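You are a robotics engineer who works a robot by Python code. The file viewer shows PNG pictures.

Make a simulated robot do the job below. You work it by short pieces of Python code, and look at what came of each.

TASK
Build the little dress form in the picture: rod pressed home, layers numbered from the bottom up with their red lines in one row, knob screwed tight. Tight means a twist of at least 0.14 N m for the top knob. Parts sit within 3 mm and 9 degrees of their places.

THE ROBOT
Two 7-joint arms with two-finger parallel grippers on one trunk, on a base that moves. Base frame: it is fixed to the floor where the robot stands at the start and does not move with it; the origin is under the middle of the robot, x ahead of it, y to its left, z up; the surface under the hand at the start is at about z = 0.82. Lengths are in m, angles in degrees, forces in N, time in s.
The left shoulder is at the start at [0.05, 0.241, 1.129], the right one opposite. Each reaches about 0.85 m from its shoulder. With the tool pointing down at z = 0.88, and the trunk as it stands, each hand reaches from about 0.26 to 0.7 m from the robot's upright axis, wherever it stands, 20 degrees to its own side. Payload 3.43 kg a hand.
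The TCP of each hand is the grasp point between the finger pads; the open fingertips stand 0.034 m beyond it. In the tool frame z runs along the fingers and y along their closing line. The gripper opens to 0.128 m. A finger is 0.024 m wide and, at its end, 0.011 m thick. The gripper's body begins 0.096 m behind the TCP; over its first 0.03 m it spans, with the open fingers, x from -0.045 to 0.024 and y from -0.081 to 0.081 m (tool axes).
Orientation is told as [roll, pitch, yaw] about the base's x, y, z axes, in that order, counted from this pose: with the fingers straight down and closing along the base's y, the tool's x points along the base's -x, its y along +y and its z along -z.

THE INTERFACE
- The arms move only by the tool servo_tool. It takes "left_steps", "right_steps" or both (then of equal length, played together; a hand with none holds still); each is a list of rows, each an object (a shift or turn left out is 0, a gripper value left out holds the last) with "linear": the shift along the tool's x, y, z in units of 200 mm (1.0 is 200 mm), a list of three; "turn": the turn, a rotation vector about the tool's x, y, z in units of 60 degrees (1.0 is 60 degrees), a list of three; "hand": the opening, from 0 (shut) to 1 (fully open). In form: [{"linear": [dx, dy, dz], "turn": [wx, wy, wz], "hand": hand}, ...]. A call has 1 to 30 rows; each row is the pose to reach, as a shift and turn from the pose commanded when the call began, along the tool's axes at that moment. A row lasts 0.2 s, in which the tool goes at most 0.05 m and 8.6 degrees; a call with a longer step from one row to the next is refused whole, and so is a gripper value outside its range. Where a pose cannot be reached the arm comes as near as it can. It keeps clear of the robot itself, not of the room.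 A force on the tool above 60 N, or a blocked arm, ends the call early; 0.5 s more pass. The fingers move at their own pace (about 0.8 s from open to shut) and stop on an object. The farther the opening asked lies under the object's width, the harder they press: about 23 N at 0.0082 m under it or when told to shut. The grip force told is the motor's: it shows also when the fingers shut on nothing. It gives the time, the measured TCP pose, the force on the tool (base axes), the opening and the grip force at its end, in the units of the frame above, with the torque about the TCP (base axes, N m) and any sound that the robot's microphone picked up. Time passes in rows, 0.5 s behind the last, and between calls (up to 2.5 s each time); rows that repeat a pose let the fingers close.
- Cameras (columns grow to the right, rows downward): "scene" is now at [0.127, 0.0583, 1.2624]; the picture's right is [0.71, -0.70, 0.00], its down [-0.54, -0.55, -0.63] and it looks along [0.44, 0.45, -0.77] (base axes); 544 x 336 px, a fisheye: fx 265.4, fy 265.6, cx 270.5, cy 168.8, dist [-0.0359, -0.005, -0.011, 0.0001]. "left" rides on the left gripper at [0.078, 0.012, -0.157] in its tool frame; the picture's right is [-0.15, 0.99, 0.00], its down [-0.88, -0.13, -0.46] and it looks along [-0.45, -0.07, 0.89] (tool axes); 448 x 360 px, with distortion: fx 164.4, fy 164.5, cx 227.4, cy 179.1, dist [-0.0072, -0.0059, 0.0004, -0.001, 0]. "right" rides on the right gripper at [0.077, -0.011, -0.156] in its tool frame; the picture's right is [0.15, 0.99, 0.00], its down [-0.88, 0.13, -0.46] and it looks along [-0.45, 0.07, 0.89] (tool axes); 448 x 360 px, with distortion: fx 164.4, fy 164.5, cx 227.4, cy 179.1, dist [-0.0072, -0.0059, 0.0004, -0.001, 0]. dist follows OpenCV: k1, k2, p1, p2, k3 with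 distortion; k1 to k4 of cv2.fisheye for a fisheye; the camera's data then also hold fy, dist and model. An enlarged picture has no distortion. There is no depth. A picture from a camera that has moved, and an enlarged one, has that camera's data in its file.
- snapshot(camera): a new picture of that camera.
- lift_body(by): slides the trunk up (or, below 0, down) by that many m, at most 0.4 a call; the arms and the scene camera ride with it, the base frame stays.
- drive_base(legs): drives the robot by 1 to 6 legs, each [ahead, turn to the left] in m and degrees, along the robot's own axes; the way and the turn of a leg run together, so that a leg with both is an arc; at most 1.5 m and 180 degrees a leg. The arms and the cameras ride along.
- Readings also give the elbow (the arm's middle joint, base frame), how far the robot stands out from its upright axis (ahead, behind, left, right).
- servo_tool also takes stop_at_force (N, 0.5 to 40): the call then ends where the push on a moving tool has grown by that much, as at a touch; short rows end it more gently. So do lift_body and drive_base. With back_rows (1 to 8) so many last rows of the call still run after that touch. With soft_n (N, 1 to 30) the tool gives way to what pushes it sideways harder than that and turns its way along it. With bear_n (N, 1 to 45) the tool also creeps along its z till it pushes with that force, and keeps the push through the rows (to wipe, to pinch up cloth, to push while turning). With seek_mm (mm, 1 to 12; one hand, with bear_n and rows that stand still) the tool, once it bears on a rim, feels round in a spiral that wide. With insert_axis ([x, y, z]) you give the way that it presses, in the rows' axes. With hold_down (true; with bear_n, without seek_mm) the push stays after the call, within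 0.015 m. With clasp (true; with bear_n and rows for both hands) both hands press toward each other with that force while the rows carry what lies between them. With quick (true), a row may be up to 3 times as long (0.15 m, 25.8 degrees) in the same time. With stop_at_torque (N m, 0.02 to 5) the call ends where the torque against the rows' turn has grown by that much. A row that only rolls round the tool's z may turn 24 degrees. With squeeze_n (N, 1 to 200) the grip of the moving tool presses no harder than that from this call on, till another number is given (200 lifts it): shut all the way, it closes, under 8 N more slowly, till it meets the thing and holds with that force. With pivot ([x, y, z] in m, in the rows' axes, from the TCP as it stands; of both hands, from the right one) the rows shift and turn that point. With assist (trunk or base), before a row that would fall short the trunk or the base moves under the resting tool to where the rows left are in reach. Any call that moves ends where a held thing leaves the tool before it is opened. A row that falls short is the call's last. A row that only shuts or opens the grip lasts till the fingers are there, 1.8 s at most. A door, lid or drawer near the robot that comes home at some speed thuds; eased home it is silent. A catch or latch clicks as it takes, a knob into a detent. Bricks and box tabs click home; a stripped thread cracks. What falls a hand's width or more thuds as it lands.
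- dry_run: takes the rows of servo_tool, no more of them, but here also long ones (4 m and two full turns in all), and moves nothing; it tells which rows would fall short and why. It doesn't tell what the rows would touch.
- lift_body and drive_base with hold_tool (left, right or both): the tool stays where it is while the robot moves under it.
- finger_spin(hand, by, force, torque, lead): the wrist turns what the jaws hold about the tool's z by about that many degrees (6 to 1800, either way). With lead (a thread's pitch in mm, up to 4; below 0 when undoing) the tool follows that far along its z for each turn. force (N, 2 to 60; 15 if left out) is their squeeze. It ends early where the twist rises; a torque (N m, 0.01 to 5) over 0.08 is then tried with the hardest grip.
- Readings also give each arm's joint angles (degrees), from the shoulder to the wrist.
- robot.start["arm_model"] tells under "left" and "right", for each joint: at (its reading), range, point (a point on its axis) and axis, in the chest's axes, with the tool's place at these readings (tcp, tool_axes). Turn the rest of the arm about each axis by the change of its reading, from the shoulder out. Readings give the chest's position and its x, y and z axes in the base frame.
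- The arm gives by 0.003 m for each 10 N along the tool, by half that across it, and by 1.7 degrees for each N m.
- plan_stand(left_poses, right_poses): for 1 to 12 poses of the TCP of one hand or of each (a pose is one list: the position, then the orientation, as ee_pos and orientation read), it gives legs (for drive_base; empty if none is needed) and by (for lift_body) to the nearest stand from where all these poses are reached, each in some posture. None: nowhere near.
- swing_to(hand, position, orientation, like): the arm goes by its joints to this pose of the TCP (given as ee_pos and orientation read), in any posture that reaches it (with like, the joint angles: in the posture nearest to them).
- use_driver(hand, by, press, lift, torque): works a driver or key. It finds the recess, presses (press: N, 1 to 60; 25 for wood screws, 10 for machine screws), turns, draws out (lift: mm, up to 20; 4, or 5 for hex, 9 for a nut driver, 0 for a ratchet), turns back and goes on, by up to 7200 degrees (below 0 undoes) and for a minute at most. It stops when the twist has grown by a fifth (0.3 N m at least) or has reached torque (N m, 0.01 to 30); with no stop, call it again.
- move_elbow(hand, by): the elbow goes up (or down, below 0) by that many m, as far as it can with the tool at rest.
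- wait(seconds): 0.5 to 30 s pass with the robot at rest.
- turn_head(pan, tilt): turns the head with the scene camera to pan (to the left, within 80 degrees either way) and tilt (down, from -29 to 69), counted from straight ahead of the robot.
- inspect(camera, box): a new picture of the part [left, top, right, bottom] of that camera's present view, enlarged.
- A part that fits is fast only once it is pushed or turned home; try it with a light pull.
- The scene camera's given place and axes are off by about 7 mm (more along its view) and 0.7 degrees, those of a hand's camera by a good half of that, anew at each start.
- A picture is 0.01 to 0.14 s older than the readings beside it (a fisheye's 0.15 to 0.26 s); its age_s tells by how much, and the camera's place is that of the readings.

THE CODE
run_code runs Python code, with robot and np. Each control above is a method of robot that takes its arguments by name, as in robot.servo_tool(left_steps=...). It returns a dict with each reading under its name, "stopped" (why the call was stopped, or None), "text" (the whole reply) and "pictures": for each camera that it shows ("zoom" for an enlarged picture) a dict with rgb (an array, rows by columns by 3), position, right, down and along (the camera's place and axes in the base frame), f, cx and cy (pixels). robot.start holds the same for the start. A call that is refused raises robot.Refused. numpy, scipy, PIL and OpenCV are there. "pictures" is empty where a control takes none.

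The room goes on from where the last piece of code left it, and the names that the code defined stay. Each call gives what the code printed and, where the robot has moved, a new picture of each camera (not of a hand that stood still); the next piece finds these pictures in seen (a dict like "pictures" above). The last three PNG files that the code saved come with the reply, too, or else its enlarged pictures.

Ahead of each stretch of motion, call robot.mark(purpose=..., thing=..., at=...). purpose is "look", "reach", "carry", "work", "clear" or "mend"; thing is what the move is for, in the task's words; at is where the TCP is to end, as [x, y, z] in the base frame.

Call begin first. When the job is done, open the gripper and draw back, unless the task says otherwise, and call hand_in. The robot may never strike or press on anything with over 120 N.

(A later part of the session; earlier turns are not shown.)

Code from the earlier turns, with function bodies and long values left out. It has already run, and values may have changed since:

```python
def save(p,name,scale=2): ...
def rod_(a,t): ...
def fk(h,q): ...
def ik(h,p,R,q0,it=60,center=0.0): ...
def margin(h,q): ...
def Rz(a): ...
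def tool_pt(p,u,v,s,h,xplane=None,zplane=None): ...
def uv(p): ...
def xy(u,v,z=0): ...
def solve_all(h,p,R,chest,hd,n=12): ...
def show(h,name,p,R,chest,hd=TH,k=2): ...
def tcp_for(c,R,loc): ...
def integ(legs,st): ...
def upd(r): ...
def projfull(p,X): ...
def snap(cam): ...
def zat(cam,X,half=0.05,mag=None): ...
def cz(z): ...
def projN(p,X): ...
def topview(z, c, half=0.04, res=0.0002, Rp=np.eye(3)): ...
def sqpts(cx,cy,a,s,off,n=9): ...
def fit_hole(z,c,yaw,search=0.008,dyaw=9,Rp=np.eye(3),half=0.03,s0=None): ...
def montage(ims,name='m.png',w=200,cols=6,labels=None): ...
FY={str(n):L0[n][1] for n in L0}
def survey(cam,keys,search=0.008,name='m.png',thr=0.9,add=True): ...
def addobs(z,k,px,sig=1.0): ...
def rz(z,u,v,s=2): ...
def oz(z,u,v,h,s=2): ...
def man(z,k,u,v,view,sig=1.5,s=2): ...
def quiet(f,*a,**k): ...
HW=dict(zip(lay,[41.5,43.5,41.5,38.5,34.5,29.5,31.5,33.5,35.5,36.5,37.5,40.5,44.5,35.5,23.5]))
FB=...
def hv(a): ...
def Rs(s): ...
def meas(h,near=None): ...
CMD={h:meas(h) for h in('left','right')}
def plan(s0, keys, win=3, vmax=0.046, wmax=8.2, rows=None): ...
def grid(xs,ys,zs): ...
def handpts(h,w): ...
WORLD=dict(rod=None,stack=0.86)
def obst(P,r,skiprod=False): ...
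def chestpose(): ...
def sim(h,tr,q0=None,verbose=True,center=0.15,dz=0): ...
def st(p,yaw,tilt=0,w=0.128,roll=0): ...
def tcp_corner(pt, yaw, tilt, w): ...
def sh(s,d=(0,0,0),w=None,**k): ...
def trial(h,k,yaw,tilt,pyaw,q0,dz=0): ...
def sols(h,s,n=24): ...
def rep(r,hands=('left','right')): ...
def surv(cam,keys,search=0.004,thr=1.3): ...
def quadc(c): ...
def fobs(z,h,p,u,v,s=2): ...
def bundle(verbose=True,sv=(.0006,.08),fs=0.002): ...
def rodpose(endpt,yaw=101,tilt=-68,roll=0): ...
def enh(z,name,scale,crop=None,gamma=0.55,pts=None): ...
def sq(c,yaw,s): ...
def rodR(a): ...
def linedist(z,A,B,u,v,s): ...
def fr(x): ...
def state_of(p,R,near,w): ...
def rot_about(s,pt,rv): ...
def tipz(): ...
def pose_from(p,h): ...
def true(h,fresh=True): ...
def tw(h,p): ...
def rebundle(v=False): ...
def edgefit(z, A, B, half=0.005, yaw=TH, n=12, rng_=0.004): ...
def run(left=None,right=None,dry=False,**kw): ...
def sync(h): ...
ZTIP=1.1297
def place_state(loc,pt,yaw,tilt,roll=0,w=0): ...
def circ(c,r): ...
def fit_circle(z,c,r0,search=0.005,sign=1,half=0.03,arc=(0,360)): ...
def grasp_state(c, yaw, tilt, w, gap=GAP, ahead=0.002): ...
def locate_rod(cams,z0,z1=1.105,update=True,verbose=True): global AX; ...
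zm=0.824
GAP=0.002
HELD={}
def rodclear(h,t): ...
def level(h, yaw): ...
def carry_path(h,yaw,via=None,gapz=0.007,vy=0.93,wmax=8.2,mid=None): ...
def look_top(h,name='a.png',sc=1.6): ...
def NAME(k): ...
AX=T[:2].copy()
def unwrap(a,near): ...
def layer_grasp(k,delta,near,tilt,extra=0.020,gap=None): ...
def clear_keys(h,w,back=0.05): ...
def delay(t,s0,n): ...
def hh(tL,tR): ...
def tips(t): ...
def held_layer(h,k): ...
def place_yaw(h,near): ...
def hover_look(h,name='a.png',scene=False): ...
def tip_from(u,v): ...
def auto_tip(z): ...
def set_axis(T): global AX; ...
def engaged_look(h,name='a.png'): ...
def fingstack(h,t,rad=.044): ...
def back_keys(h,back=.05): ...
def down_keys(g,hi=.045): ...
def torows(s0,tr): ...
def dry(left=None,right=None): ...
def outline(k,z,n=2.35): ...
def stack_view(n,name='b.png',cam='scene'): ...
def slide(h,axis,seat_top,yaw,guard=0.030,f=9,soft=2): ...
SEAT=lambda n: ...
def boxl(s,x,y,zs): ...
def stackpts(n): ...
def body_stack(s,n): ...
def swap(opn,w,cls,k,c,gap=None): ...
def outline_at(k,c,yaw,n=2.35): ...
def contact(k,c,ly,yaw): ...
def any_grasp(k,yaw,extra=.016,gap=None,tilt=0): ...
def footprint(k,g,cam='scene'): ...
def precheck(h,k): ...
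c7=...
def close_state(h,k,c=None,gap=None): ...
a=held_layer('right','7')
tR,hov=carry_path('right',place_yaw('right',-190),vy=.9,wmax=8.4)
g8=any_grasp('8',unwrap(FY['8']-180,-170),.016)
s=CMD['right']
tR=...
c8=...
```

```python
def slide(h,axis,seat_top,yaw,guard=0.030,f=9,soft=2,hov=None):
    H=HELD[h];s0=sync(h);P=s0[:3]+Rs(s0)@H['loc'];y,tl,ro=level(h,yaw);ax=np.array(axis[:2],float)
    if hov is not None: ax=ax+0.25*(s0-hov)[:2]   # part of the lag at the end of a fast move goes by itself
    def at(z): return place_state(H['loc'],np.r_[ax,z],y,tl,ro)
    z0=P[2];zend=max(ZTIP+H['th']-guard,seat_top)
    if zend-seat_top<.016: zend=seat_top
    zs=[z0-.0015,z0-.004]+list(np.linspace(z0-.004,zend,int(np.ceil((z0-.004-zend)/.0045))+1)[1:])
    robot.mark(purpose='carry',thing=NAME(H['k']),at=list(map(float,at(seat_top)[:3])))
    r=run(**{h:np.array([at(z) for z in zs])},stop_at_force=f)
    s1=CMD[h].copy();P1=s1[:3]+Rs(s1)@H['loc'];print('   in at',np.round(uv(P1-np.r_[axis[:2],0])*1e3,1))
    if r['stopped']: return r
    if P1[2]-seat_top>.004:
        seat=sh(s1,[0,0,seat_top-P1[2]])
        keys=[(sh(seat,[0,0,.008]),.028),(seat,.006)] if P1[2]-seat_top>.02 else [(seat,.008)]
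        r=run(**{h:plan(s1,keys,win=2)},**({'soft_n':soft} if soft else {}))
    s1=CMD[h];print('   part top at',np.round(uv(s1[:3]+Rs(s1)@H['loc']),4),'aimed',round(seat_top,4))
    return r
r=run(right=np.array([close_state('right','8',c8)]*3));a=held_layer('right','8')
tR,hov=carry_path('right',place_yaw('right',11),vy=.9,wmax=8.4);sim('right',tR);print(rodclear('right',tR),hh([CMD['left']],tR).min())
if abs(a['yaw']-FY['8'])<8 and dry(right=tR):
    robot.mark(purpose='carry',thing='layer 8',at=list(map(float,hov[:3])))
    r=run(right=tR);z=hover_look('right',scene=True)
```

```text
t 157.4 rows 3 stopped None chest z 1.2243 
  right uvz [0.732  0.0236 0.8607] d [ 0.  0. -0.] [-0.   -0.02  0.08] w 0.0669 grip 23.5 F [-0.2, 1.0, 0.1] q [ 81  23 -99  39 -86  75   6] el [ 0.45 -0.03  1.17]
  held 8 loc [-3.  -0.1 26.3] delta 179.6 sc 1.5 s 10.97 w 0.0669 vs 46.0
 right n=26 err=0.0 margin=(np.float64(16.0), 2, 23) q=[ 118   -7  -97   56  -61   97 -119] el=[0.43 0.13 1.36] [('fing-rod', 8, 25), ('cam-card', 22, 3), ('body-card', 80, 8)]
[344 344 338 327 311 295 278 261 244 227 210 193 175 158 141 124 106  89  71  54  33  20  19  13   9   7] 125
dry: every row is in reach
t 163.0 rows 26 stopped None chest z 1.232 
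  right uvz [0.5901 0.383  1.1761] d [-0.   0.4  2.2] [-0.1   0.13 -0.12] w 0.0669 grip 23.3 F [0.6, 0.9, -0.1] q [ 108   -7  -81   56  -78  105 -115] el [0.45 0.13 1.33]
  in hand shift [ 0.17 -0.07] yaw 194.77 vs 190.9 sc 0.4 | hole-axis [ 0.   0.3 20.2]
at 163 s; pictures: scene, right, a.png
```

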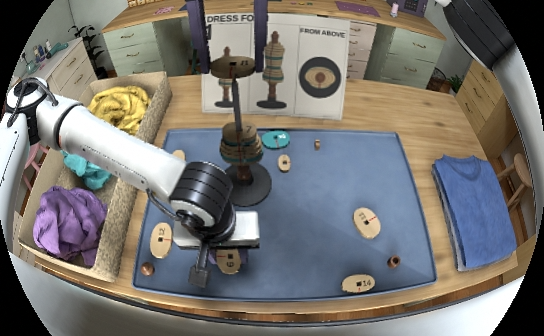

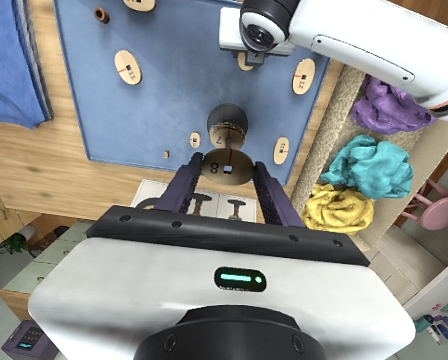

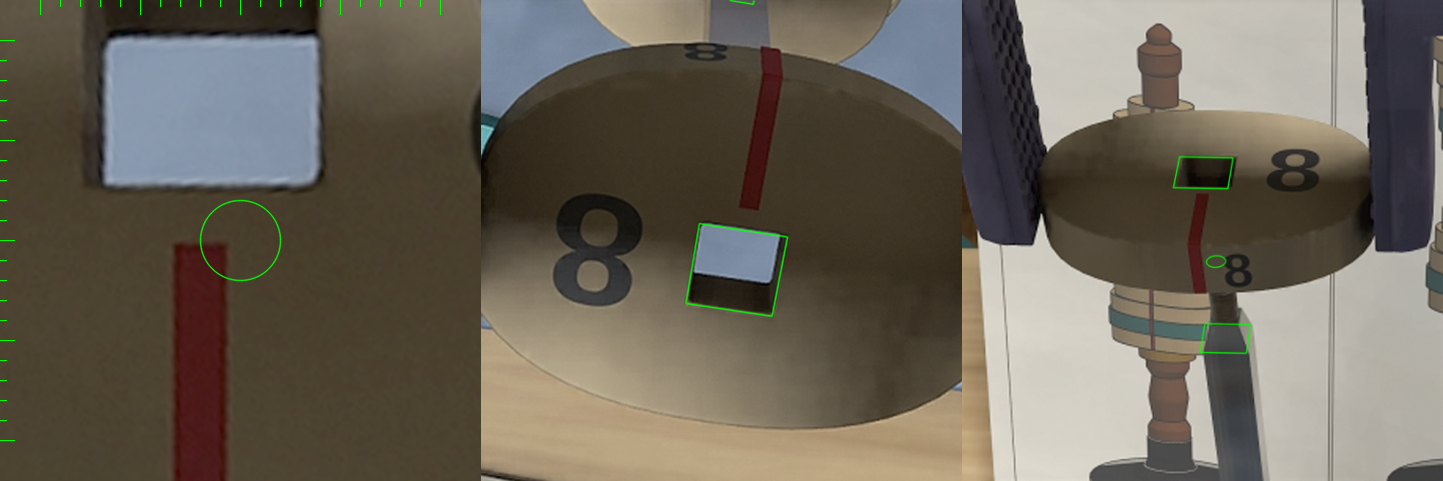

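```python
r=slide('right',AX,SEAT(8),place_yaw('right',11),hov=hov)
if not r['stopped']:
    WORLD['stack']=SEAT(8)
    g10=any_grasp('10',unwrap(FY['10']-180,11),.016);s=CMD['right']
    tR=plan(s,[(sh(s,w=.088),None,2.5),(sh(s,xy(.012,0,.022),w=.088),.02),(sh(s,xy(.075,-.015,.028),w=.088),.025),sh(g10,xy(-.005,-.015,.16)),sh(g10,[0,0,.045]),(sh(g10,[0,0,.0015]),.013)])
    tR[:,6]=np.maximum(tR[:,6],.088)
    tL,hov=carry_path('left',place_yaw('left',101),via=140,vy=.9);tL=delay(tL,CMD['left'],6)
    sim('right',tR);sim('left',tL);print(fingstack('right',tR),rodclear('left',tL),hh(tL,tR));dry(tL,tR)
    td=np.array([sh(hov,[0,0,-d]) for d in np.linspace(0,.12,6)]);print(hh(td,tR[-1:]))
```

```text
t 165.3 rows 10 stopped None chest z 1.2315 
  right uvz [0.59   0.3843 1.1405] d [-0.1  1.5  3.5] [ 0.01 -0.46  0.06] w 0.0669 grip 22.8 F [-2.6, -0.3, 1.0] q [ 106   -5  -86   60  -76  100 -114] el [0.45 0.12 1.32]
   in at [  -0.3    1.6 1114.2]
t 167.0 rows 7 stopped None chest z 1.2303 
  right uvz [0.5891 0.3836 1.0469] d [-0.8 -0.7  0.8] [-0.02  0.54  0.08] w 0.0669 grip 22.8 F [-2.5, 0.8, 5.1] q [  98   -3  -92   68  -82   91 -111] el [0.47 0.11 1.27]
   part top at [0.5921 0.3837 1.0207] aimed 1.0198
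  grip 10 width 73.0 contacts apart 0.0 mm
 right n=18 err=16.6 margin=(np.float64(0.0), 2, 13) q=[  76  -22  -92    2  -93   77 -168] el=[0.44 0.21 1.16] [('body-rod', 10, 0), ('wrist-rod', 29, 0), ('fing-rod', 36, 5)]
 left n=24 err=0.0 margin=(np.float64(16.0), 4, 9) q=[ 121   19 -102   81  -61   93  -28] el=[0.43 0.64 1.38] [('fing-rod', 7, 23), ('body-rod', 37, 14), ('body-stack', 67, 11)]
[ 0  0  0  0  6 15 19 21 33 50 60 63 63 64 64 64 64 64] [142 142 142 142 142 142 142 142 138 130 118 104  92  79  67  56  46  37  23  20  19  13   9   7] [ 81  81  82  88  99 116 132 144 152 159 163 133 120 122 138 136 135 143 132 114  92  77  71  71]
dry: right hand would fall short: row 13, 14, 15, 16, 17, 18, 19, 20, 21, 22, 23, 24 (row 13: the arm would meet the robot's body; short by 0.024 m and 0.0 degrees; no clear posture reaches the last pose from here; it does with the base 0.1 m ahead and 0.0 to the left; it does with the tool turned by [28.0, -12.0, 0.0] degrees about the base axes; with assist the robot looks for a place from which the rows are in reach)
[71 66 64 62 53 39]
at 167 s; pictures: scene, right
```

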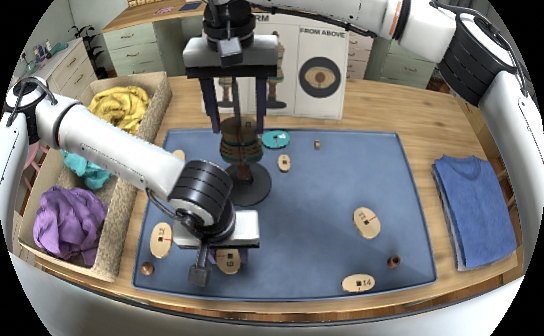

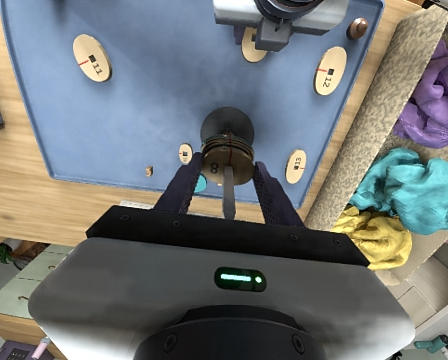

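```python
g10=any_grasp('10',unwrap(FY['10'],-160),.016,tilt=-17);s=CMD['right']
w10=sh(g10,xy(-.02,-.12,.10),tilt=-12)
tR=plan(s,[(sh(s,w=.088),None,2.5),(sh(s,xy(.012,0,.022),w=.088),.02),(sh(s,xy(.062,-.02,.03),w=.088),.025),sh(s,xy(.09,-.12,.0),w=.088,yaw=-35),w10],wmax=8.4)
tR[:,6]=np.maximum(tR[:,6],.088)
tL,hov=carry_path('left',place_yaw('left',101),via=140,vy=.9);tL=delay(tL,CMD['left'],5)
Q=sim('right',tR);sim('left',tL);print(fingstack('right',tR),rodclear('left',tL),hh(tL,tR));ok=dry(tL,tR)
t10=plan(w10,[sh(g10,xy(0,-.01,.05)),(sh(g10,[0,0,.0015]),.013)]);sim('right',t10,Q[-1])
td=np.array([sh(hov,[0,0,-d]) for d in np.linspace(0,.12,6)]);print(hh(td,tR[-1:]));dry(right=np.array([tR[8],tR[15],tR[-1],*t10]))
```

```text
grip 10 width 73.0 contacts apart 0.0 mm
 right n=30 err=0.0 margin=(np.float64(17.0), 2, 6) q=[ 89  24 -96  75 -97  75  40] el=[ 0.45 -0.03  1.22] [('body-rod', 10, 0), ('wrist-rod', 29, 0), ('fing-rod', 34, 5)]
 left n=23 err=0.0 margin=(np.float64(16.0), 4, 8) q=[ 121   19 -102   81  -61   93  -28] el=[0.43 0.64 1.38] [('fing-rod', 7, 22), ('body-rod', 37, 13), ('body-stack', 67, 10)]
[  0   0   0   0   7  16  20  21  24  32  47  65  83  97 101 100  97  94  92  91  90  91  92  94  98 102 104 106 107 107] [142 142 142 142 142 142 142 138 130 118 104  92  79  67  56  46  37  23  20  19  13   9   7] [ 81  81  82  87  99 115 125 123 110  92  82  82  75  64  62  60  71  85  89  80  79  88 102 106 108 111 117 122 124 124]
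dry: every row is in reach
 right n=10 err=0.0 margin=(np.float64(25.0), 2, 8) q=[  78    2  -97   54 -108   64   45] el=[0.46 0.08 1.16] [('body-stack', 11, 9), ('wrist-stack', 22, 9), ('fore-stack', 38, 9)]
[124 108  92  79  69  61]
dry: every row is in reach
at 167 s; pictures: scene
```

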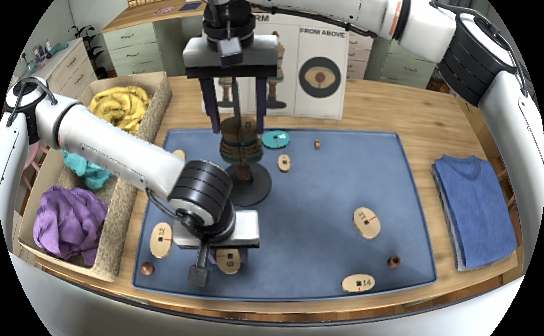

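```python
robot.mark(purpose='clear',thing='layer 8',at=list(map(float,w10[:3])))
robot.mark(purpose='carry',thing='layer 9',at=list(map(float,hov[:3])))
r=run(left=tL,right=tR);z=hover_look('left',scene=True)
snap('right');locate_rod(['right','scene'],1.03,update=False)
```

```text
t 175.0 rows 30 stopped None chest z 1.2329 
  left uvz [0.5926 0.3859 1.1729] d [2.4 4.3 1.3] [ 0.04 -0.38  0.14] w 0.0509 grip 23.0 F [0.3, -0.1, 0.2] q [118  20 -98  81 -64  96 -27] el [0.44 0.64 1.37]
  right uvz [0.7066 0.1898 0.9592] d [ 1.4 -1.3 -2.8] [-0.1   0.29 -0.07] w 0.0885 grip 0.0 F [0.5, 0.8, -0.9] q [  92   23 -101   74  -93   71   40] el [ 0.45 -0.03  1.24]
  in hand shift [-0.14  0.04] yaw 190.46 vs 191.04 sc 0.9 | hole-axis [ 2.3  4.2 19.3]
at 175 s; pictures: scene, right, left, a.png
```

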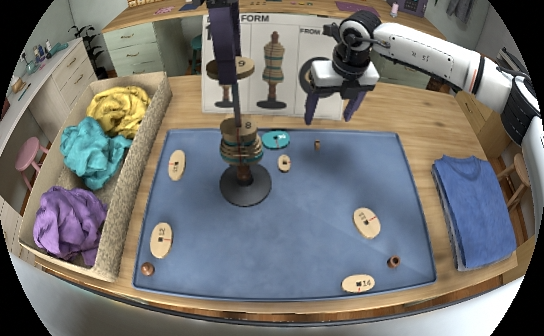

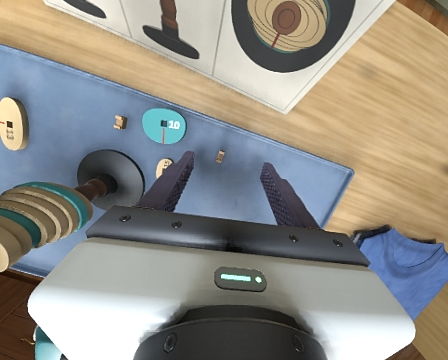

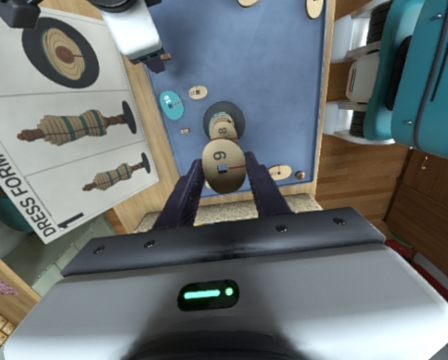

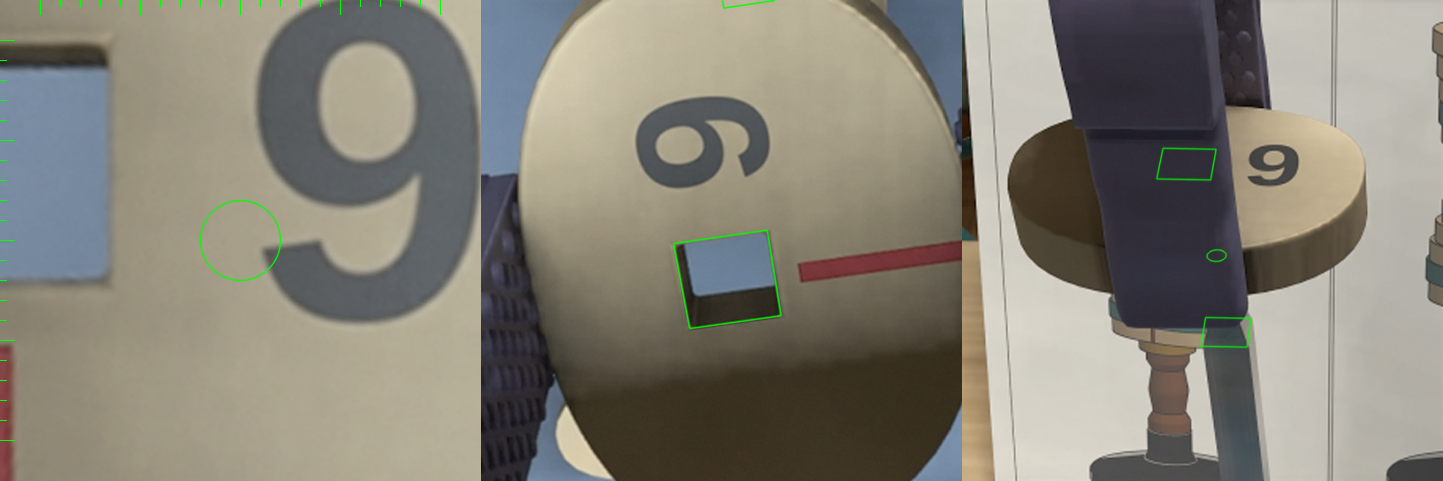

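```python
def slide(h,axis,seat_top,yaw,guard=0.030,f=9,soft=2,hov=None):
    H=HELD[h];s0=sync(h);P=s0[:3]+Rs(s0)@H['loc'];y,tl,ro=level(h,yaw);ax=np.array(axis[:2],float)
    if hov is not None: ax=ax+0.2*np.clip((s0-hov)[:2],-.003,.003)
    def at(z): return place_state(H['loc'],np.r_[ax,z],y,tl,ro)
    z0=P[2];zend=max(ZTIP+H['th']-guard,seat_top)
    if zend-seat_top<.016: zend=seat_top
    zs=[z0-.001,z0-.003]+list(np.linspace(z0-.003,zend,int(np.ceil((z0-.003-zend)/.0045))+1)[1:])
    robot.mark(purpose='carry',thing=NAME(H['k']),at=list(map(float,at(seat_top)[:3])))
    r=run(**{h:np.array([at(z) for z in zs])},stop_at_force=f)
    s1=CMD[h].copy();P1=s1[:3]+Rs(s1)@H['loc'];print('   in at',np.round(uv(P1-np.r_[axis[:2],0])*1e3,1))
    if r['stopped']: return r
    if P1[2]-seat_top>.004:
        seat=sh(s1,[0,0,seat_top-P1[2]])
        keys=[(sh(seat,[0,0,.008]),.028),(seat,.006)] if P1[2]-seat_top>.02 else [(seat,.008)]
        r=run(**{h:plan(s1,keys,win=2)},**({'soft_n':soft} if soft else {}))
    s1=CMD[h];print('   part top at',np.round(uv(s1[:3]+Rs(s1)@H['loc']),4),'aimed',round(seat_top,4))
    return r
AXH={'left':xy(.5922,.3820)[:2],'right':xy(.5926,.3829)[:2]}
r=slide('left',AXH['left'],SEAT(9)+.0005,place_yaw('left',101))
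if not r['stopped']:
    WORLD['stack']=SEAT(9);sync('right');h10,c10=precheck('right','10')
    g10=grasp_state(c10,unwrap(h10['yaw'],-160),-17,.089)
    def body_stack(s,n):
        S=stackpts(n);out=[]
        for nm,p,r_ in handpts('right',s[6]): out.append((nm,round((np.linalg.norm((p@Rs(s).T+s[:3])[:,None]-S[None],axis=2).min()-r_)*1e3)))
        return out
    print(body_stack(g10,9),body_stack(sh(g10,xy(0,-.01,.05)),9))
    s=CMD['left'];g12=layer_grasp('12',90,190,0,extra=.016)
    tL=plan(s,[(sh(s,w=.072),None,2.5),(sh(s,xy(0,.012,.02),w=.072),.02),(sh(s,xy(0,.065,.026),w=.072),.028),sh(g12,xy(.06,-.03,.14),yaw=150),sh(g12,[0,0,.045]),(sh(g12,[0,0,.0015]),.013)]);tL[:,6]=np.maximum(tL[:,6],.066)
    tR=delay(plan(CMD['right'],[(sh(g10,xy(0,-.01,.05)),.035),(sh(g10,[0,0,.0015]),.013)]),CMD['right'],6)
    sim('left',tL);sim('right',tR);print(fingstack('left',tL),hh(tL,tR));ok=dry(tL,tR)
```

```text
t 177.5 rows 10 stopped None chest z 1.2329 
  left uvz [0.5882 0.3794 1.1345] d [-1.1 -1.5 -0. ] [ 0.13  0.22 -0.03] w 0.0509 grip 22.8 F [1.0, 3.2, 2.4] q [115  20 -99  85 -67  92 -25] el [0.45 0.64 1.35]
   in at [  -1.1   -1.4 1110.7]
t 179.1 rows 6 stopped None chest z 1.2329 
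  left uvz [0.5885 0.3801 1.0556] d [0.2 0.7 0.5] [ 0.01 -0.01 -0.  ] w 0.0509 grip 22.6 F [0.8, 3.4, 2.4] q [ 108   21 -103   90  -73   84  -22] el [0.46 0.65 1.32]
   part top at [0.5913 0.3813 1.0317] aimed 1.0313
  pre 10 hole d [ 0.2 -0.3] sc 1.5 dyaw 1.0 centre along/across [ -46.5 -114.8] gap 99.5
[('fing', 49), ('body', 30), ('cam', 120), ('wrist', 34)] [('fing', 60), ('body', 34), ('cam', 138), ('wrist', 52)]
 left n=23 err=0.0 margin=(np.float64(11.0), 4, 17) q=[  63   64  -91  130 -115   79   69] el=[0.32 0.83 1.16] [('body-rod', 19, 0), ('fing-rod', 24, 0), ('wrist-rod', 38, 0)]
 right n=17 err=0.0 margin=(np.float64(25.0), 2, 15) q=[  77    2  -97   54 -108   64   44] el=[0.46 0.08 1.16] [('body-stack', 11, 16), ('wrist-stack', 21, 16), ('fore-stack', 31, 16)]
[  0   0   0   0   4  12  14  26  43  63  81  97 111 120 126 131 138 143 146 146 146 146 146] [ 64  64  65  69  80  99 114 119 114 107 106 113 126 140 153 167 184 199 203 200 197 196 195]
dry: every row is in reach
at 179 s; pictures: scene, left, 613_zoom.png
```

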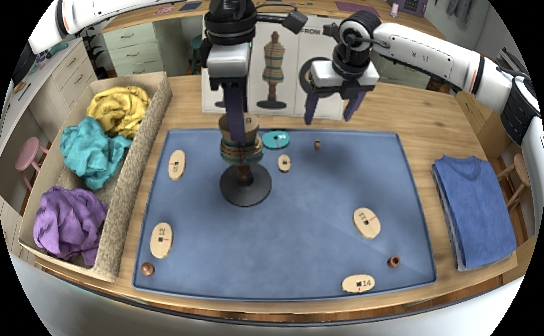

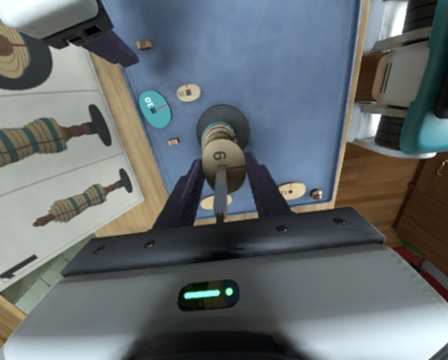

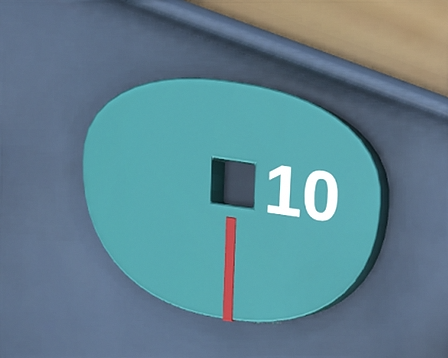

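```python
def outline_at(k,c,yaw,n=2.35):
    fr,bk=np.array(FB[k])/1e3;a=np.linspace(0,2*np.pi,360,endpoint=False);cs,s_=np.cos(a),np.sin(a)
    x=np.sign(cs)*np.abs(cs)**(2/n)*np.where(cs>0,fr,bk);y=np.sign(s_)*np.abs(s_)**(2/n)*HW[k]/1e3
    return np.array(c)+np.outer(x,hv(yaw))+np.outer(y,hv(yaw+90))
g10=grasp_state(h10['X']+hv(h10['yaw'])*.001,unwrap(h10['yaw'],-160),-17,.088)
tR=delay(plan(CMD['right'],[(sh(g10,xy(0,-.01,.05)),.035),(sh(g10,[0,0,.0015]),.013)]),CMD['right'],6)
robot.mark(purpose='clear',thing='layer 9',at=list(map(float,tL[7,:3])))
robot.mark(purpose='reach',thing='layer 10',at=list(map(float,g10[:3])))
r=run(left=tL,right=tR);h10,c10=precheck('right','10');h12,c12=precheck('left','12');montage([h10['z']['rgb'],h12['z']['rgb']],'a.png',400,2)
```

```text
t 184.4 rows 23 stopped None chest z 1.2263 
  left uvz [0.4334 0.5592 0.8605] d [-2.  -1.9 -1. ] [-0.06  0.06  0.22] w 0.0669 grip 0.0 F [0.1, 0.7, -0.1] q [  93   60 -123  130 -110   66   75] el [0.35 0.82 1.23]
  right uvz [0.7297 0.3106 0.8617] d [ 0.3 -1.  -1.3] [-0.   -0.13  0.29] w 0.0885 grip 0.1 F [0.2, 0.8, -0.7] q [  82    1 -106   52 -100   60   44] el [0.47 0.09 1.18]
  pre 10 hole d [ 0.3 -0.7] sc 1.5 dyaw 0.0 centre along/across [-2.6 -0.7] gap 1.6
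  pre 12 hole d [-0.6  0.3] sc 1.5 dyaw 0.8 centre along/across [-1.4 -2.2] gap 2.5
at 184 s; pictures: scene, right, left, a.png
```

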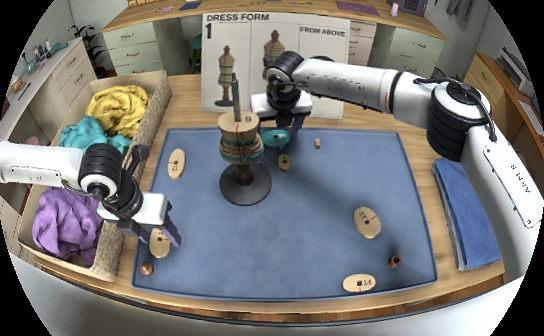

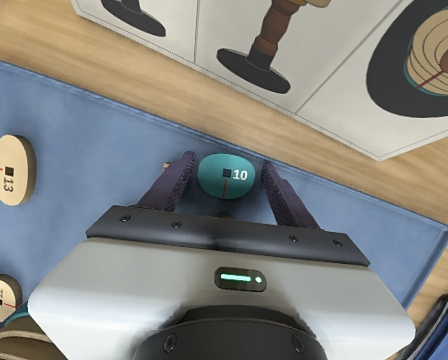

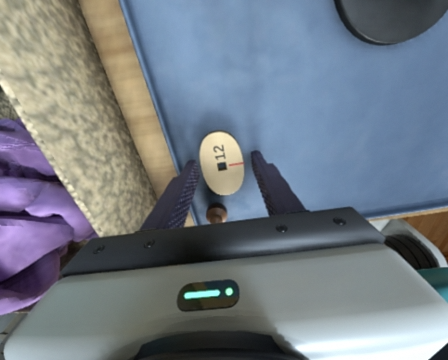

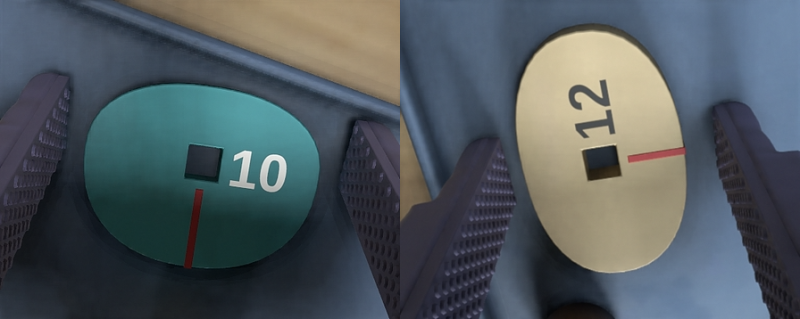

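```python
robot.mark(purpose='reach',thing='layer 10',at=list(map(float,CMD['right'][:3])))
r=run(left=np.array([close_state('left','12',c12)]*3),right=np.array([close_state('right','10',c10)]*3))
a=held_layer('right','10');b=held_layer('left','12')
tR,hov=carry_path('right',place_yaw('right',-169),via=-45,vy=.9,mid=[(xy(.715,.275,1.02),-161)]);sim('right',tR);print(rodclear('right',tR),[min(x[1] for x in body_stack(s,9)) for s in tR])
if dry(right=tR):
    robot.mark(purpose='carry',thing='layer 10',at=list(map(float,hov[:3])))
    r=run(right=tR);z=hover_look('right',scene=True);T=auto_tip(z)
```

```text
t 186.2 rows 3 stopped None chest z 1.2265 
  left uvz [0.4355 0.5617 0.8594] d [ 2.1  0.7 -1.1] [-0.01 -0.16 -0.1 ] w 0.0499 grip 22.5 F [0.5, 0.0, -0.2] q [  93   60 -123  130 -110   66   75] el [0.35 0.82 1.23]
  right uvz [0.7292 0.3106 0.8604] d [-0.5 -0.  -1.3] [ 0.04 -0.07 -0.24] w 0.0727 grip 23.0 F [0.1, 1.0, 2.7] q [  82    1 -106   52 -100   60   44] el [0.46 0.08 1.18]
  held 10 loc [-6.9  0.  25. ] delta 0.5 sc 1.5 s 10.8 w 0.0727 vs 57.0
  held 12 loc [ 0.  -0.5 25.1] delta 90.8 sc 1.5 s 10.85 w 0.0499 vs 50.0
 right n=15 err=0.0 margin=(np.float64(22.0), 2, 12) q=[122  -1 -97  77 -74  86  75] el=[0.42 0.1  1.39] [('fing-rod', 5, 14), ('body-stack', 14, 2), ('wrist-stack', 23, 0)]
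[111 111 112 113 114 114 105  86  62  36  17  19  13   9   7] [34, 35, 35, 40, 51, 81, 102, 95, 95, 107, 117, 119, 115, 111, 109]
dry: every row is in reach
t 190.1 rows 15 stopped None chest z 1.2266 
  right uvz [0.593  0.3838 1.1732] d [ 0.8  1.  -0.4] [ 0.21  0.3  -0.13] w 0.0726 grip 23.3 F [-0.5, 0.0, -0.2] q [116  -1 -90  76 -81  92  76] el [0.44 0.1  1.36]
  in hand shift [-0.06  0.  ] yaw -168.83 vs -168.79 sc 1.5 | hole-axis [ 0.6  1.1 17.6]
  tip blob [232. 243.] [  78   78 4615]
at 190 s; pictures: scene, right, left, a.png
```

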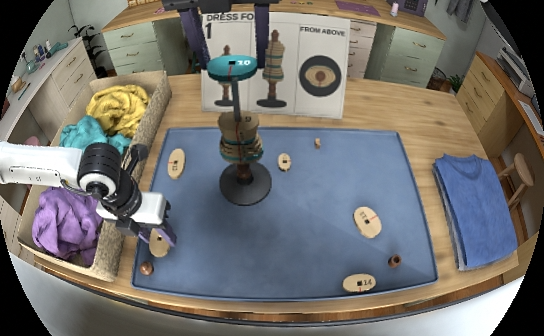

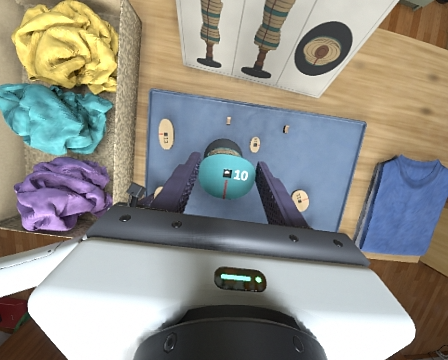

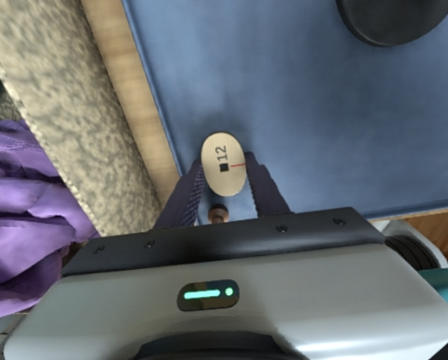

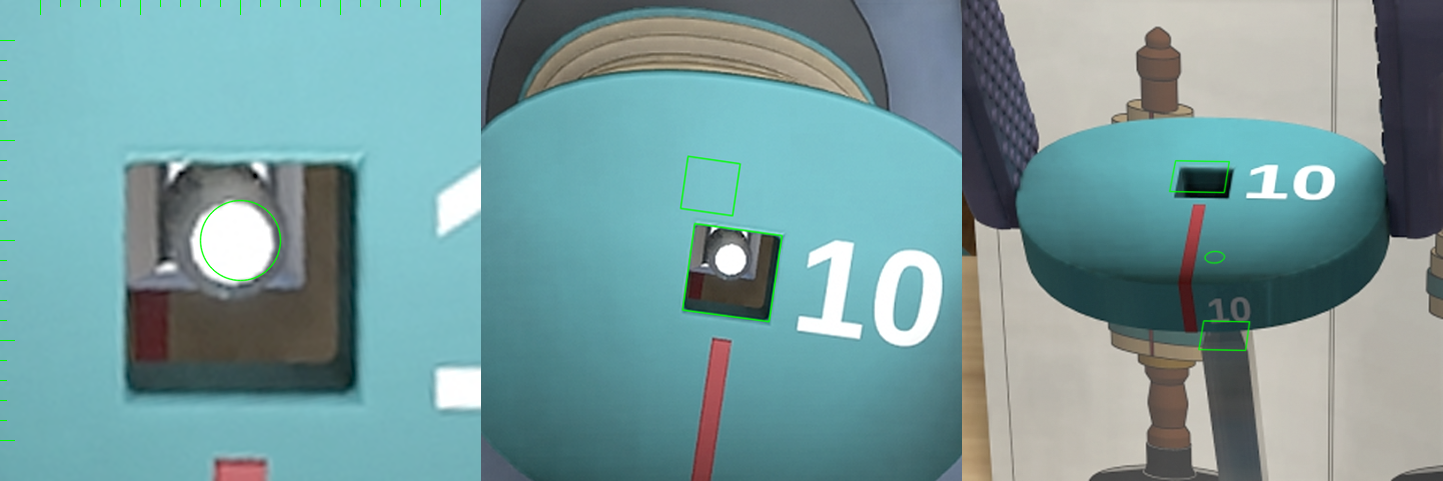

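```python
set_axis(T);r=slide('right',AX,SEAT(10)+.001,place_yaw('right',-169),hov=hov)
if not r['stopped']:
    WORLD['stack']=SEAT(10);s=CMD['right'];g11=layer_grasp('11',90,-150,0)
    tR=plan(s,[(sh(s,w=.094),None,2.5),(sh(s,xy(-.012,0,.024),w=.094),.02),(sh(s,xy(-.065,-.012,.032),w=.094),.028),sh(g11,xy(.025,.13,.14),yaw=-155,tilt=-6,w=.08),sh(g11,[0,0,.045]),(sh(g11,[0,0,.0015]),.013)]);tR[:3,6]=.094
    sim('right',tR);print(fingstack('right',tR),hh([CMD['left']],tR).min())
    if dry(right=tR):
        robot.mark(purpose='clear',thing='layer 10',at=list(map(float,tR[7,:3])))
        robot.mark(purpose='reach',thing='layer 11',at=list(map(float,g11[:3])))
        r=run(right=tR);h11,c11=precheck('right','11');stack_view(10,'a.png')
```

```text
axis [0.5929 0.3831]
t 192.5 rows 10 stopped None chest z 1.2266 
  right uvz [0.5916 0.383  1.1381] d [-0.6 -0.4  1.5] [-0.2  -0.12  0.38] w 0.0726 grip 23.0 F [-0.2, 0.2, -0.4] q [113   0 -93  80 -84  89  79] el [0.44 0.1  1.35]
   in at [  -0.4   -0.4 1112.2]
t 194.0 rows 6 stopped None chest z 1.2266 
  right uvz [0.5904 0.3826 1.0687] d [-1.2 -0.4  0. ] [-0.02 -0.    0.03] w 0.0726 grip 23.1 F [-0.2, -0.8, -0.1] q [107   0 -98  84 -89  83  84] el [0.46 0.1  1.32]
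   part top at [0.5913 0.3824 1.0428] aimed 1.0428
 right n=20 err=0.0 margin=(np.float64(23.0), 2, 0) q=[  74   51  -96  117 -108   78   39] el=[ 0.35 -0.15  1.17] [('fing-rod', 33, 3), ('body-rod', 34, 0), ('wrist-rod', 54, 0)]
[  2   2   2   0   5  17  23  12  14  36  67 101 136 169 192 204 206 206 206 206] 93
dry: every row is in reach
t 198.7 rows 20 stopped None chest z 1.2253 
  right uvz [0.4911 0.1047 0.8603] d [ 2.3  0.4 -1.2] [0.19 0.06 0.18] w 0.0758 grip 0.0 F [-1.1, 0.8, 0.3] q [  89   49 -114  116 -102   68   42] el [ 0.37 -0.15  1.21]
  pre 11 hole d [-0.8 -0.4] sc 1.5 dyaw -0.0 centre along/across [ 3.1 -0.8] gap 2.3
at 199 s; pictures: scene, right, a.png
```

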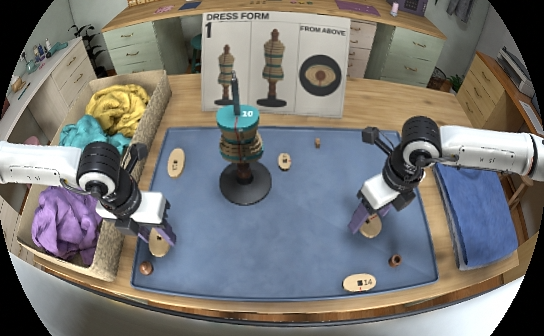

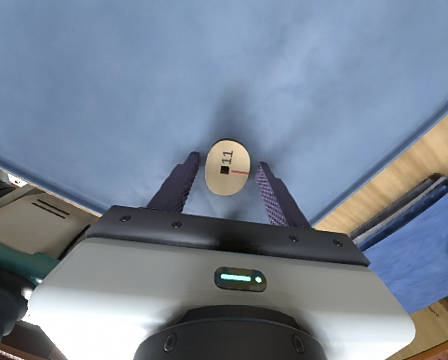

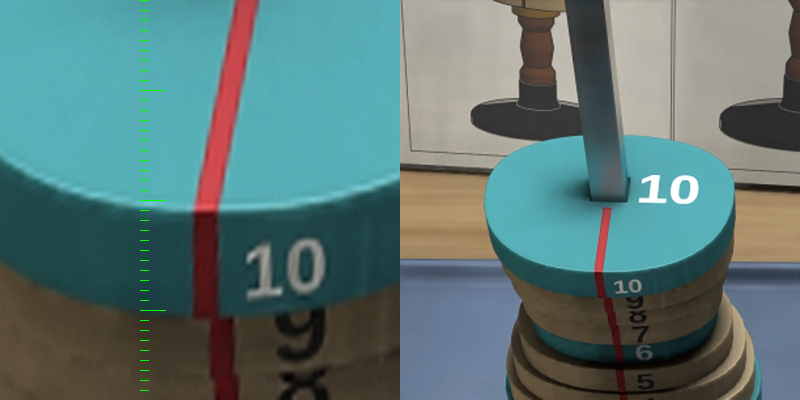

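```python
r=run(right=np.array([close_state('right','11',c11)]*3));a=held_layer('right','11')
tR,hov=carry_path('right',place_yaw('right',-259),vy=.92);sim('right',tR);print(rodclear('right',tR),hh([CMD['left']],tR).min())
if abs(a['yaw']-FY['11'])<5 and dry(right=tR):
    robot.mark(purpose='carry',thing='layer 11',at=list(map(float,hov[:3])))
    r=run(right=tR);z=hover_look('right',scene=True)
```

```text
t 200.1 rows 3 stopped None chest z 1.2253 
  right uvz [0.4905 0.104  0.8598] d [-0.3 -1.3 -0.5] [-0.05 -0.19 -0.42] w 0.0546 grip 22.8 F [0.0, 0.2, -0.3] q [  89   49 -114  116 -102   68   41] el [ 0.37 -0.15  1.21]
  held 11 loc [-2.9 -3.2 25.3] delta 90.1 sc 1.5 s 10.79 w 0.0546 vs 55.0
 right n=21 err=0.0 margin=(np.float64(15.0), 2, 19) q=[ 124   -8 -108   57  -50   91  148] el=[0.42 0.13 1.39] [('fing-rod', 7, 20), ('body-rod', 85, 11), ('body-stack', 109, 7)]
[253 252 247 236 220 202 185 168 151 134 117 101  84  67  51  30  20  19  13   9   7] 161
dry: every row is in reach
t 204.5 rows 21 stopped None chest z 1.228 
  right uvz [0.5894 0.383  1.1737] d [-0.2  2.7  0.7] [ 0.28 -0.22 -0.32] w 0.0546 grip 23.2 F [0.9, 0.0, 0.2] q [117  -7 -96  57 -63  97 152] el [0.43 0.13 1.36]
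  in hand shift [-0.23 -0.18] yaw -168.27 vs -168.72 sc 0.44 | hole-axis [-0.1  2.6 18.7]
at 205 s; pictures: scene, right, a.png
```

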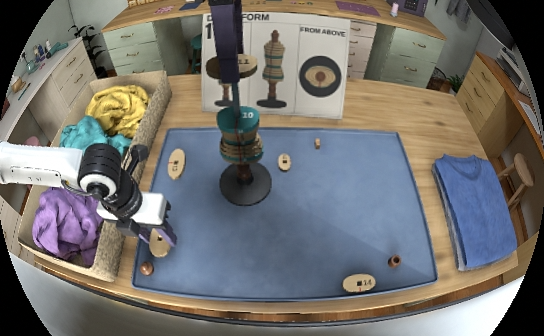

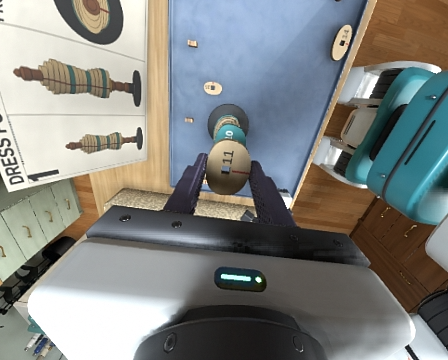

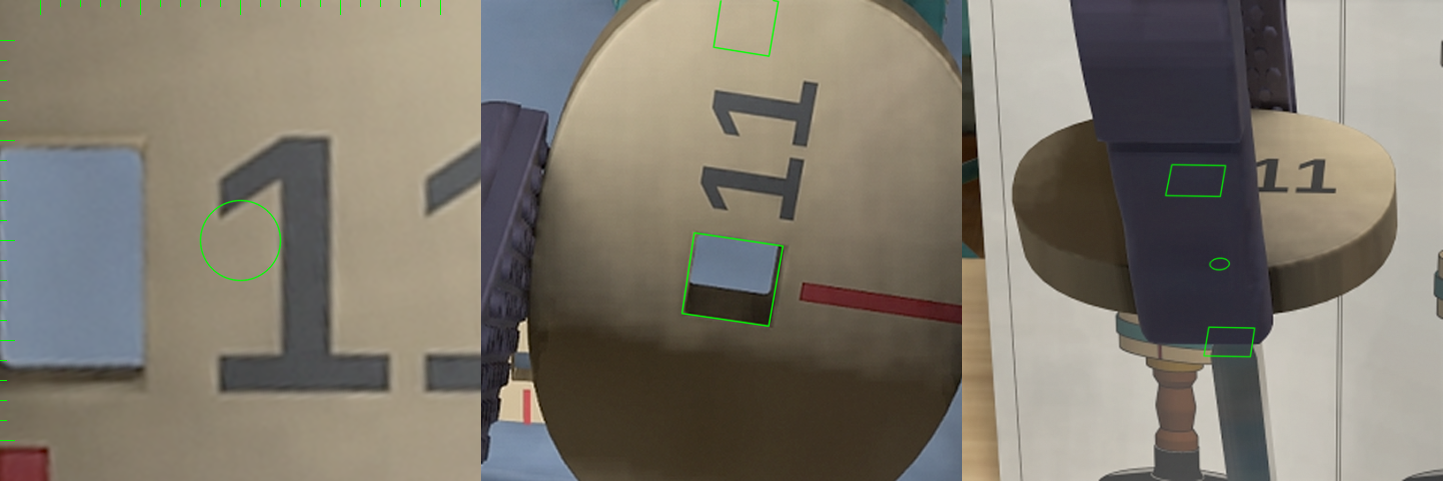

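```python
r=slide('right',AX,SEAT(11)+.0005,place_yaw('right',-259),hov=hov)
if not r['stopped']:
    WORLD['stack']=SEAT(11);s=CMD['right'];sync('left')
    g14=any_grasp('14',unwrap(FY['14'],-169),.016,tilt=11)
    tR=plan(s,[(sh(s,w=.076),None,2.5),(sh(s,xy(0,-.012,.02),w=.076),.02),(sh(s,xy(0,-.065,.026),w=.078),.028),sh(g14,xy(.12,.05,.11),yaw=-205,tilt=6),sh(g14,xy(.012,0,.04)),(sh(g14,[0,0,.0015]),.013)]);tR[:3,6]=.076
    tL,hov=carry_path('left',place_yaw('left',101),vy=.9);tL=delay(tL,CMD['left'],4)
    sim('right',tR);sim('left',tL);print(fingstack('right',tR),rodclear('left',tL),hh(tL,tR));ok=dry(tL,tR)
```

```text
t 207.0 rows 10 stopped None chest z 1.228 
  right uvz [0.5907 0.3802 1.1366] d [ 1.2 -0.6  0.6] [-0.09  0.27  0.2 ] w 0.0546 grip 23.0 F [-1.1, -0.6, 0.2] q [114  -5 -98  62 -65  93 154] el [0.44 0.12 1.35]
   in at [   1.     0.1 1111.3]
t 208.5 rows 6 stopped None chest z 1.228 
  right uvz [0.5903 0.3788 1.0784] d [-0.4 -1.4 -0.2] [-0.17  0.01 -0.05] w 0.0546 grip 23.7 F [-0.8, -0.5, 0.2] q [ 109   -3 -101   67  -68   86  157] el [0.45 0.11 1.32]
   part top at [0.5935 0.3817 1.0531] aimed 1.0533
  grip 14 width 71.0 contacts apart 0.0 mm
 right n=23 err=0.0 margin=(np.float64(9.0), 4, 18) q=[  69   50 -100  134 -107   82   84] el=[ 0.35 -0.15  1.15] [('fing-rod', 24, 3), ('body-rod', 41, 0), ('wrist-rod', 60, 0)]
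 left n=22 err=0.0 margin=(np.float64(12.0), 4, 7) q=[ 121   19 -102   80  -61   94  -30] el=[0.43 0.64 1.38] [('fing-rod', 9, 21), ('body-basket', 36, 0), ('fing-basket', 67, 0)]
[  0   0   0   0   5  13  17  25  34  45  61  80 100 122 143 165 190 212 226 232 235 236 237] [191 191 191 191 191 190 185 175 160 144 128 112  96  80  64  48  28  20  19  13   9   7] [131 131 132 137 147 164 173 179 158 144 138 138 154 162 178 201 225 234 233 233 234 236 237]
dry: every row is in reach
at 209 s; pictures: scene, right
```

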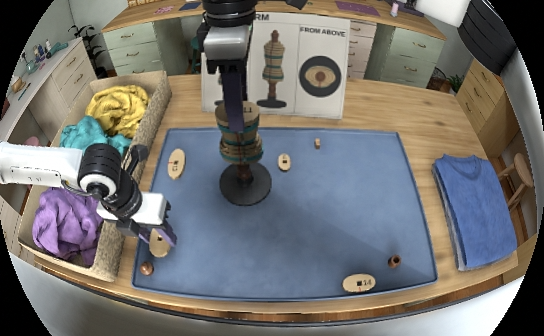

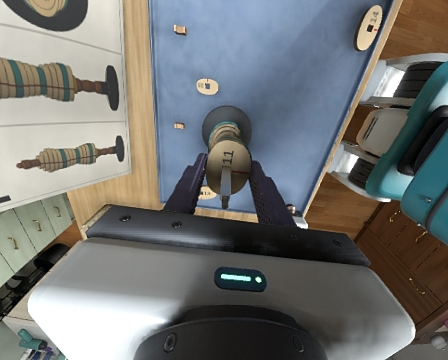

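```python
g14=sh(any_grasp('14',unwrap(FY['14'],-169),.016,tilt=11),xy(.007,0,0));s=CMD['right']
tR=plan(s,[(sh(s,w=.076),None,2.5),(sh(s,xy(0,-.012,.02),w=.076),.02),(sh(s,xy(0,-.065,.026),w=.078),.028),sh(g14,xy(.12,.05,.11),yaw=-205,tilt=6),sh(g14,xy(.012,0,.04)),(sh(g14,[0,0,.001]),.013)]);tR[:3,6]=.076
print(np.round(uv(g14[:3]+Rs(g14)@[-.012,0,.034]),4),np.round(uv(g14[:3]+Rs(g14)@[.012,0,.034]),4))
robot.mark(purpose='clear',thing='layer 11',at=list(map(float,tR[7,:3])))
robot.mark(purpose='carry',thing='layer 12',at=list(map(float,hov[:3])))
r=run(left=tL,right=tR);z=hover_look('left',scene=True);h14,c14=precheck('right','14');save(h14['z'],'b.png',1)
```

```text
grip 14 width 71.0 contacts apart 0.0 mm
[0.3334 0.141  0.8306] [0.3569 0.1409 0.826 ]
t 213.9 rows 23 stopped None chest z 1.2274 
  left uvz [0.5937 0.3822 1.1713] d [ 1.3 -1.  -1.5] [ 0.16  0.31 -0.06] w 0.0499 grip 22.8 F [0.7, 0.1, 0.4] q [115  19 -93  80 -67 100 -27] el [0.45 0.64 1.35]
  right uvz [0.3497 0.1409 0.8641] d [-1.9  0.   1.5] [-0.17  0.29  0.11] w 0.0858 grip 0.0 F [0.7, -0.3, 0.0] q [  88   46 -119  134 -101   70   87] el [ 0.38 -0.14  1.21]
  in hand shift [-0.05 -0.02] yaw 190.6 vs 191.16 sc 1.22 | hole-axis [ 1.3 -0.9 16.5]
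  pre 14 hole d [-1.9 -0.2] sc 1.5 dyaw 0.5 centre along/across [7.7 0.2] gap 4.4
at 214 s; pictures: scene, right, left, a.png, b.png
```

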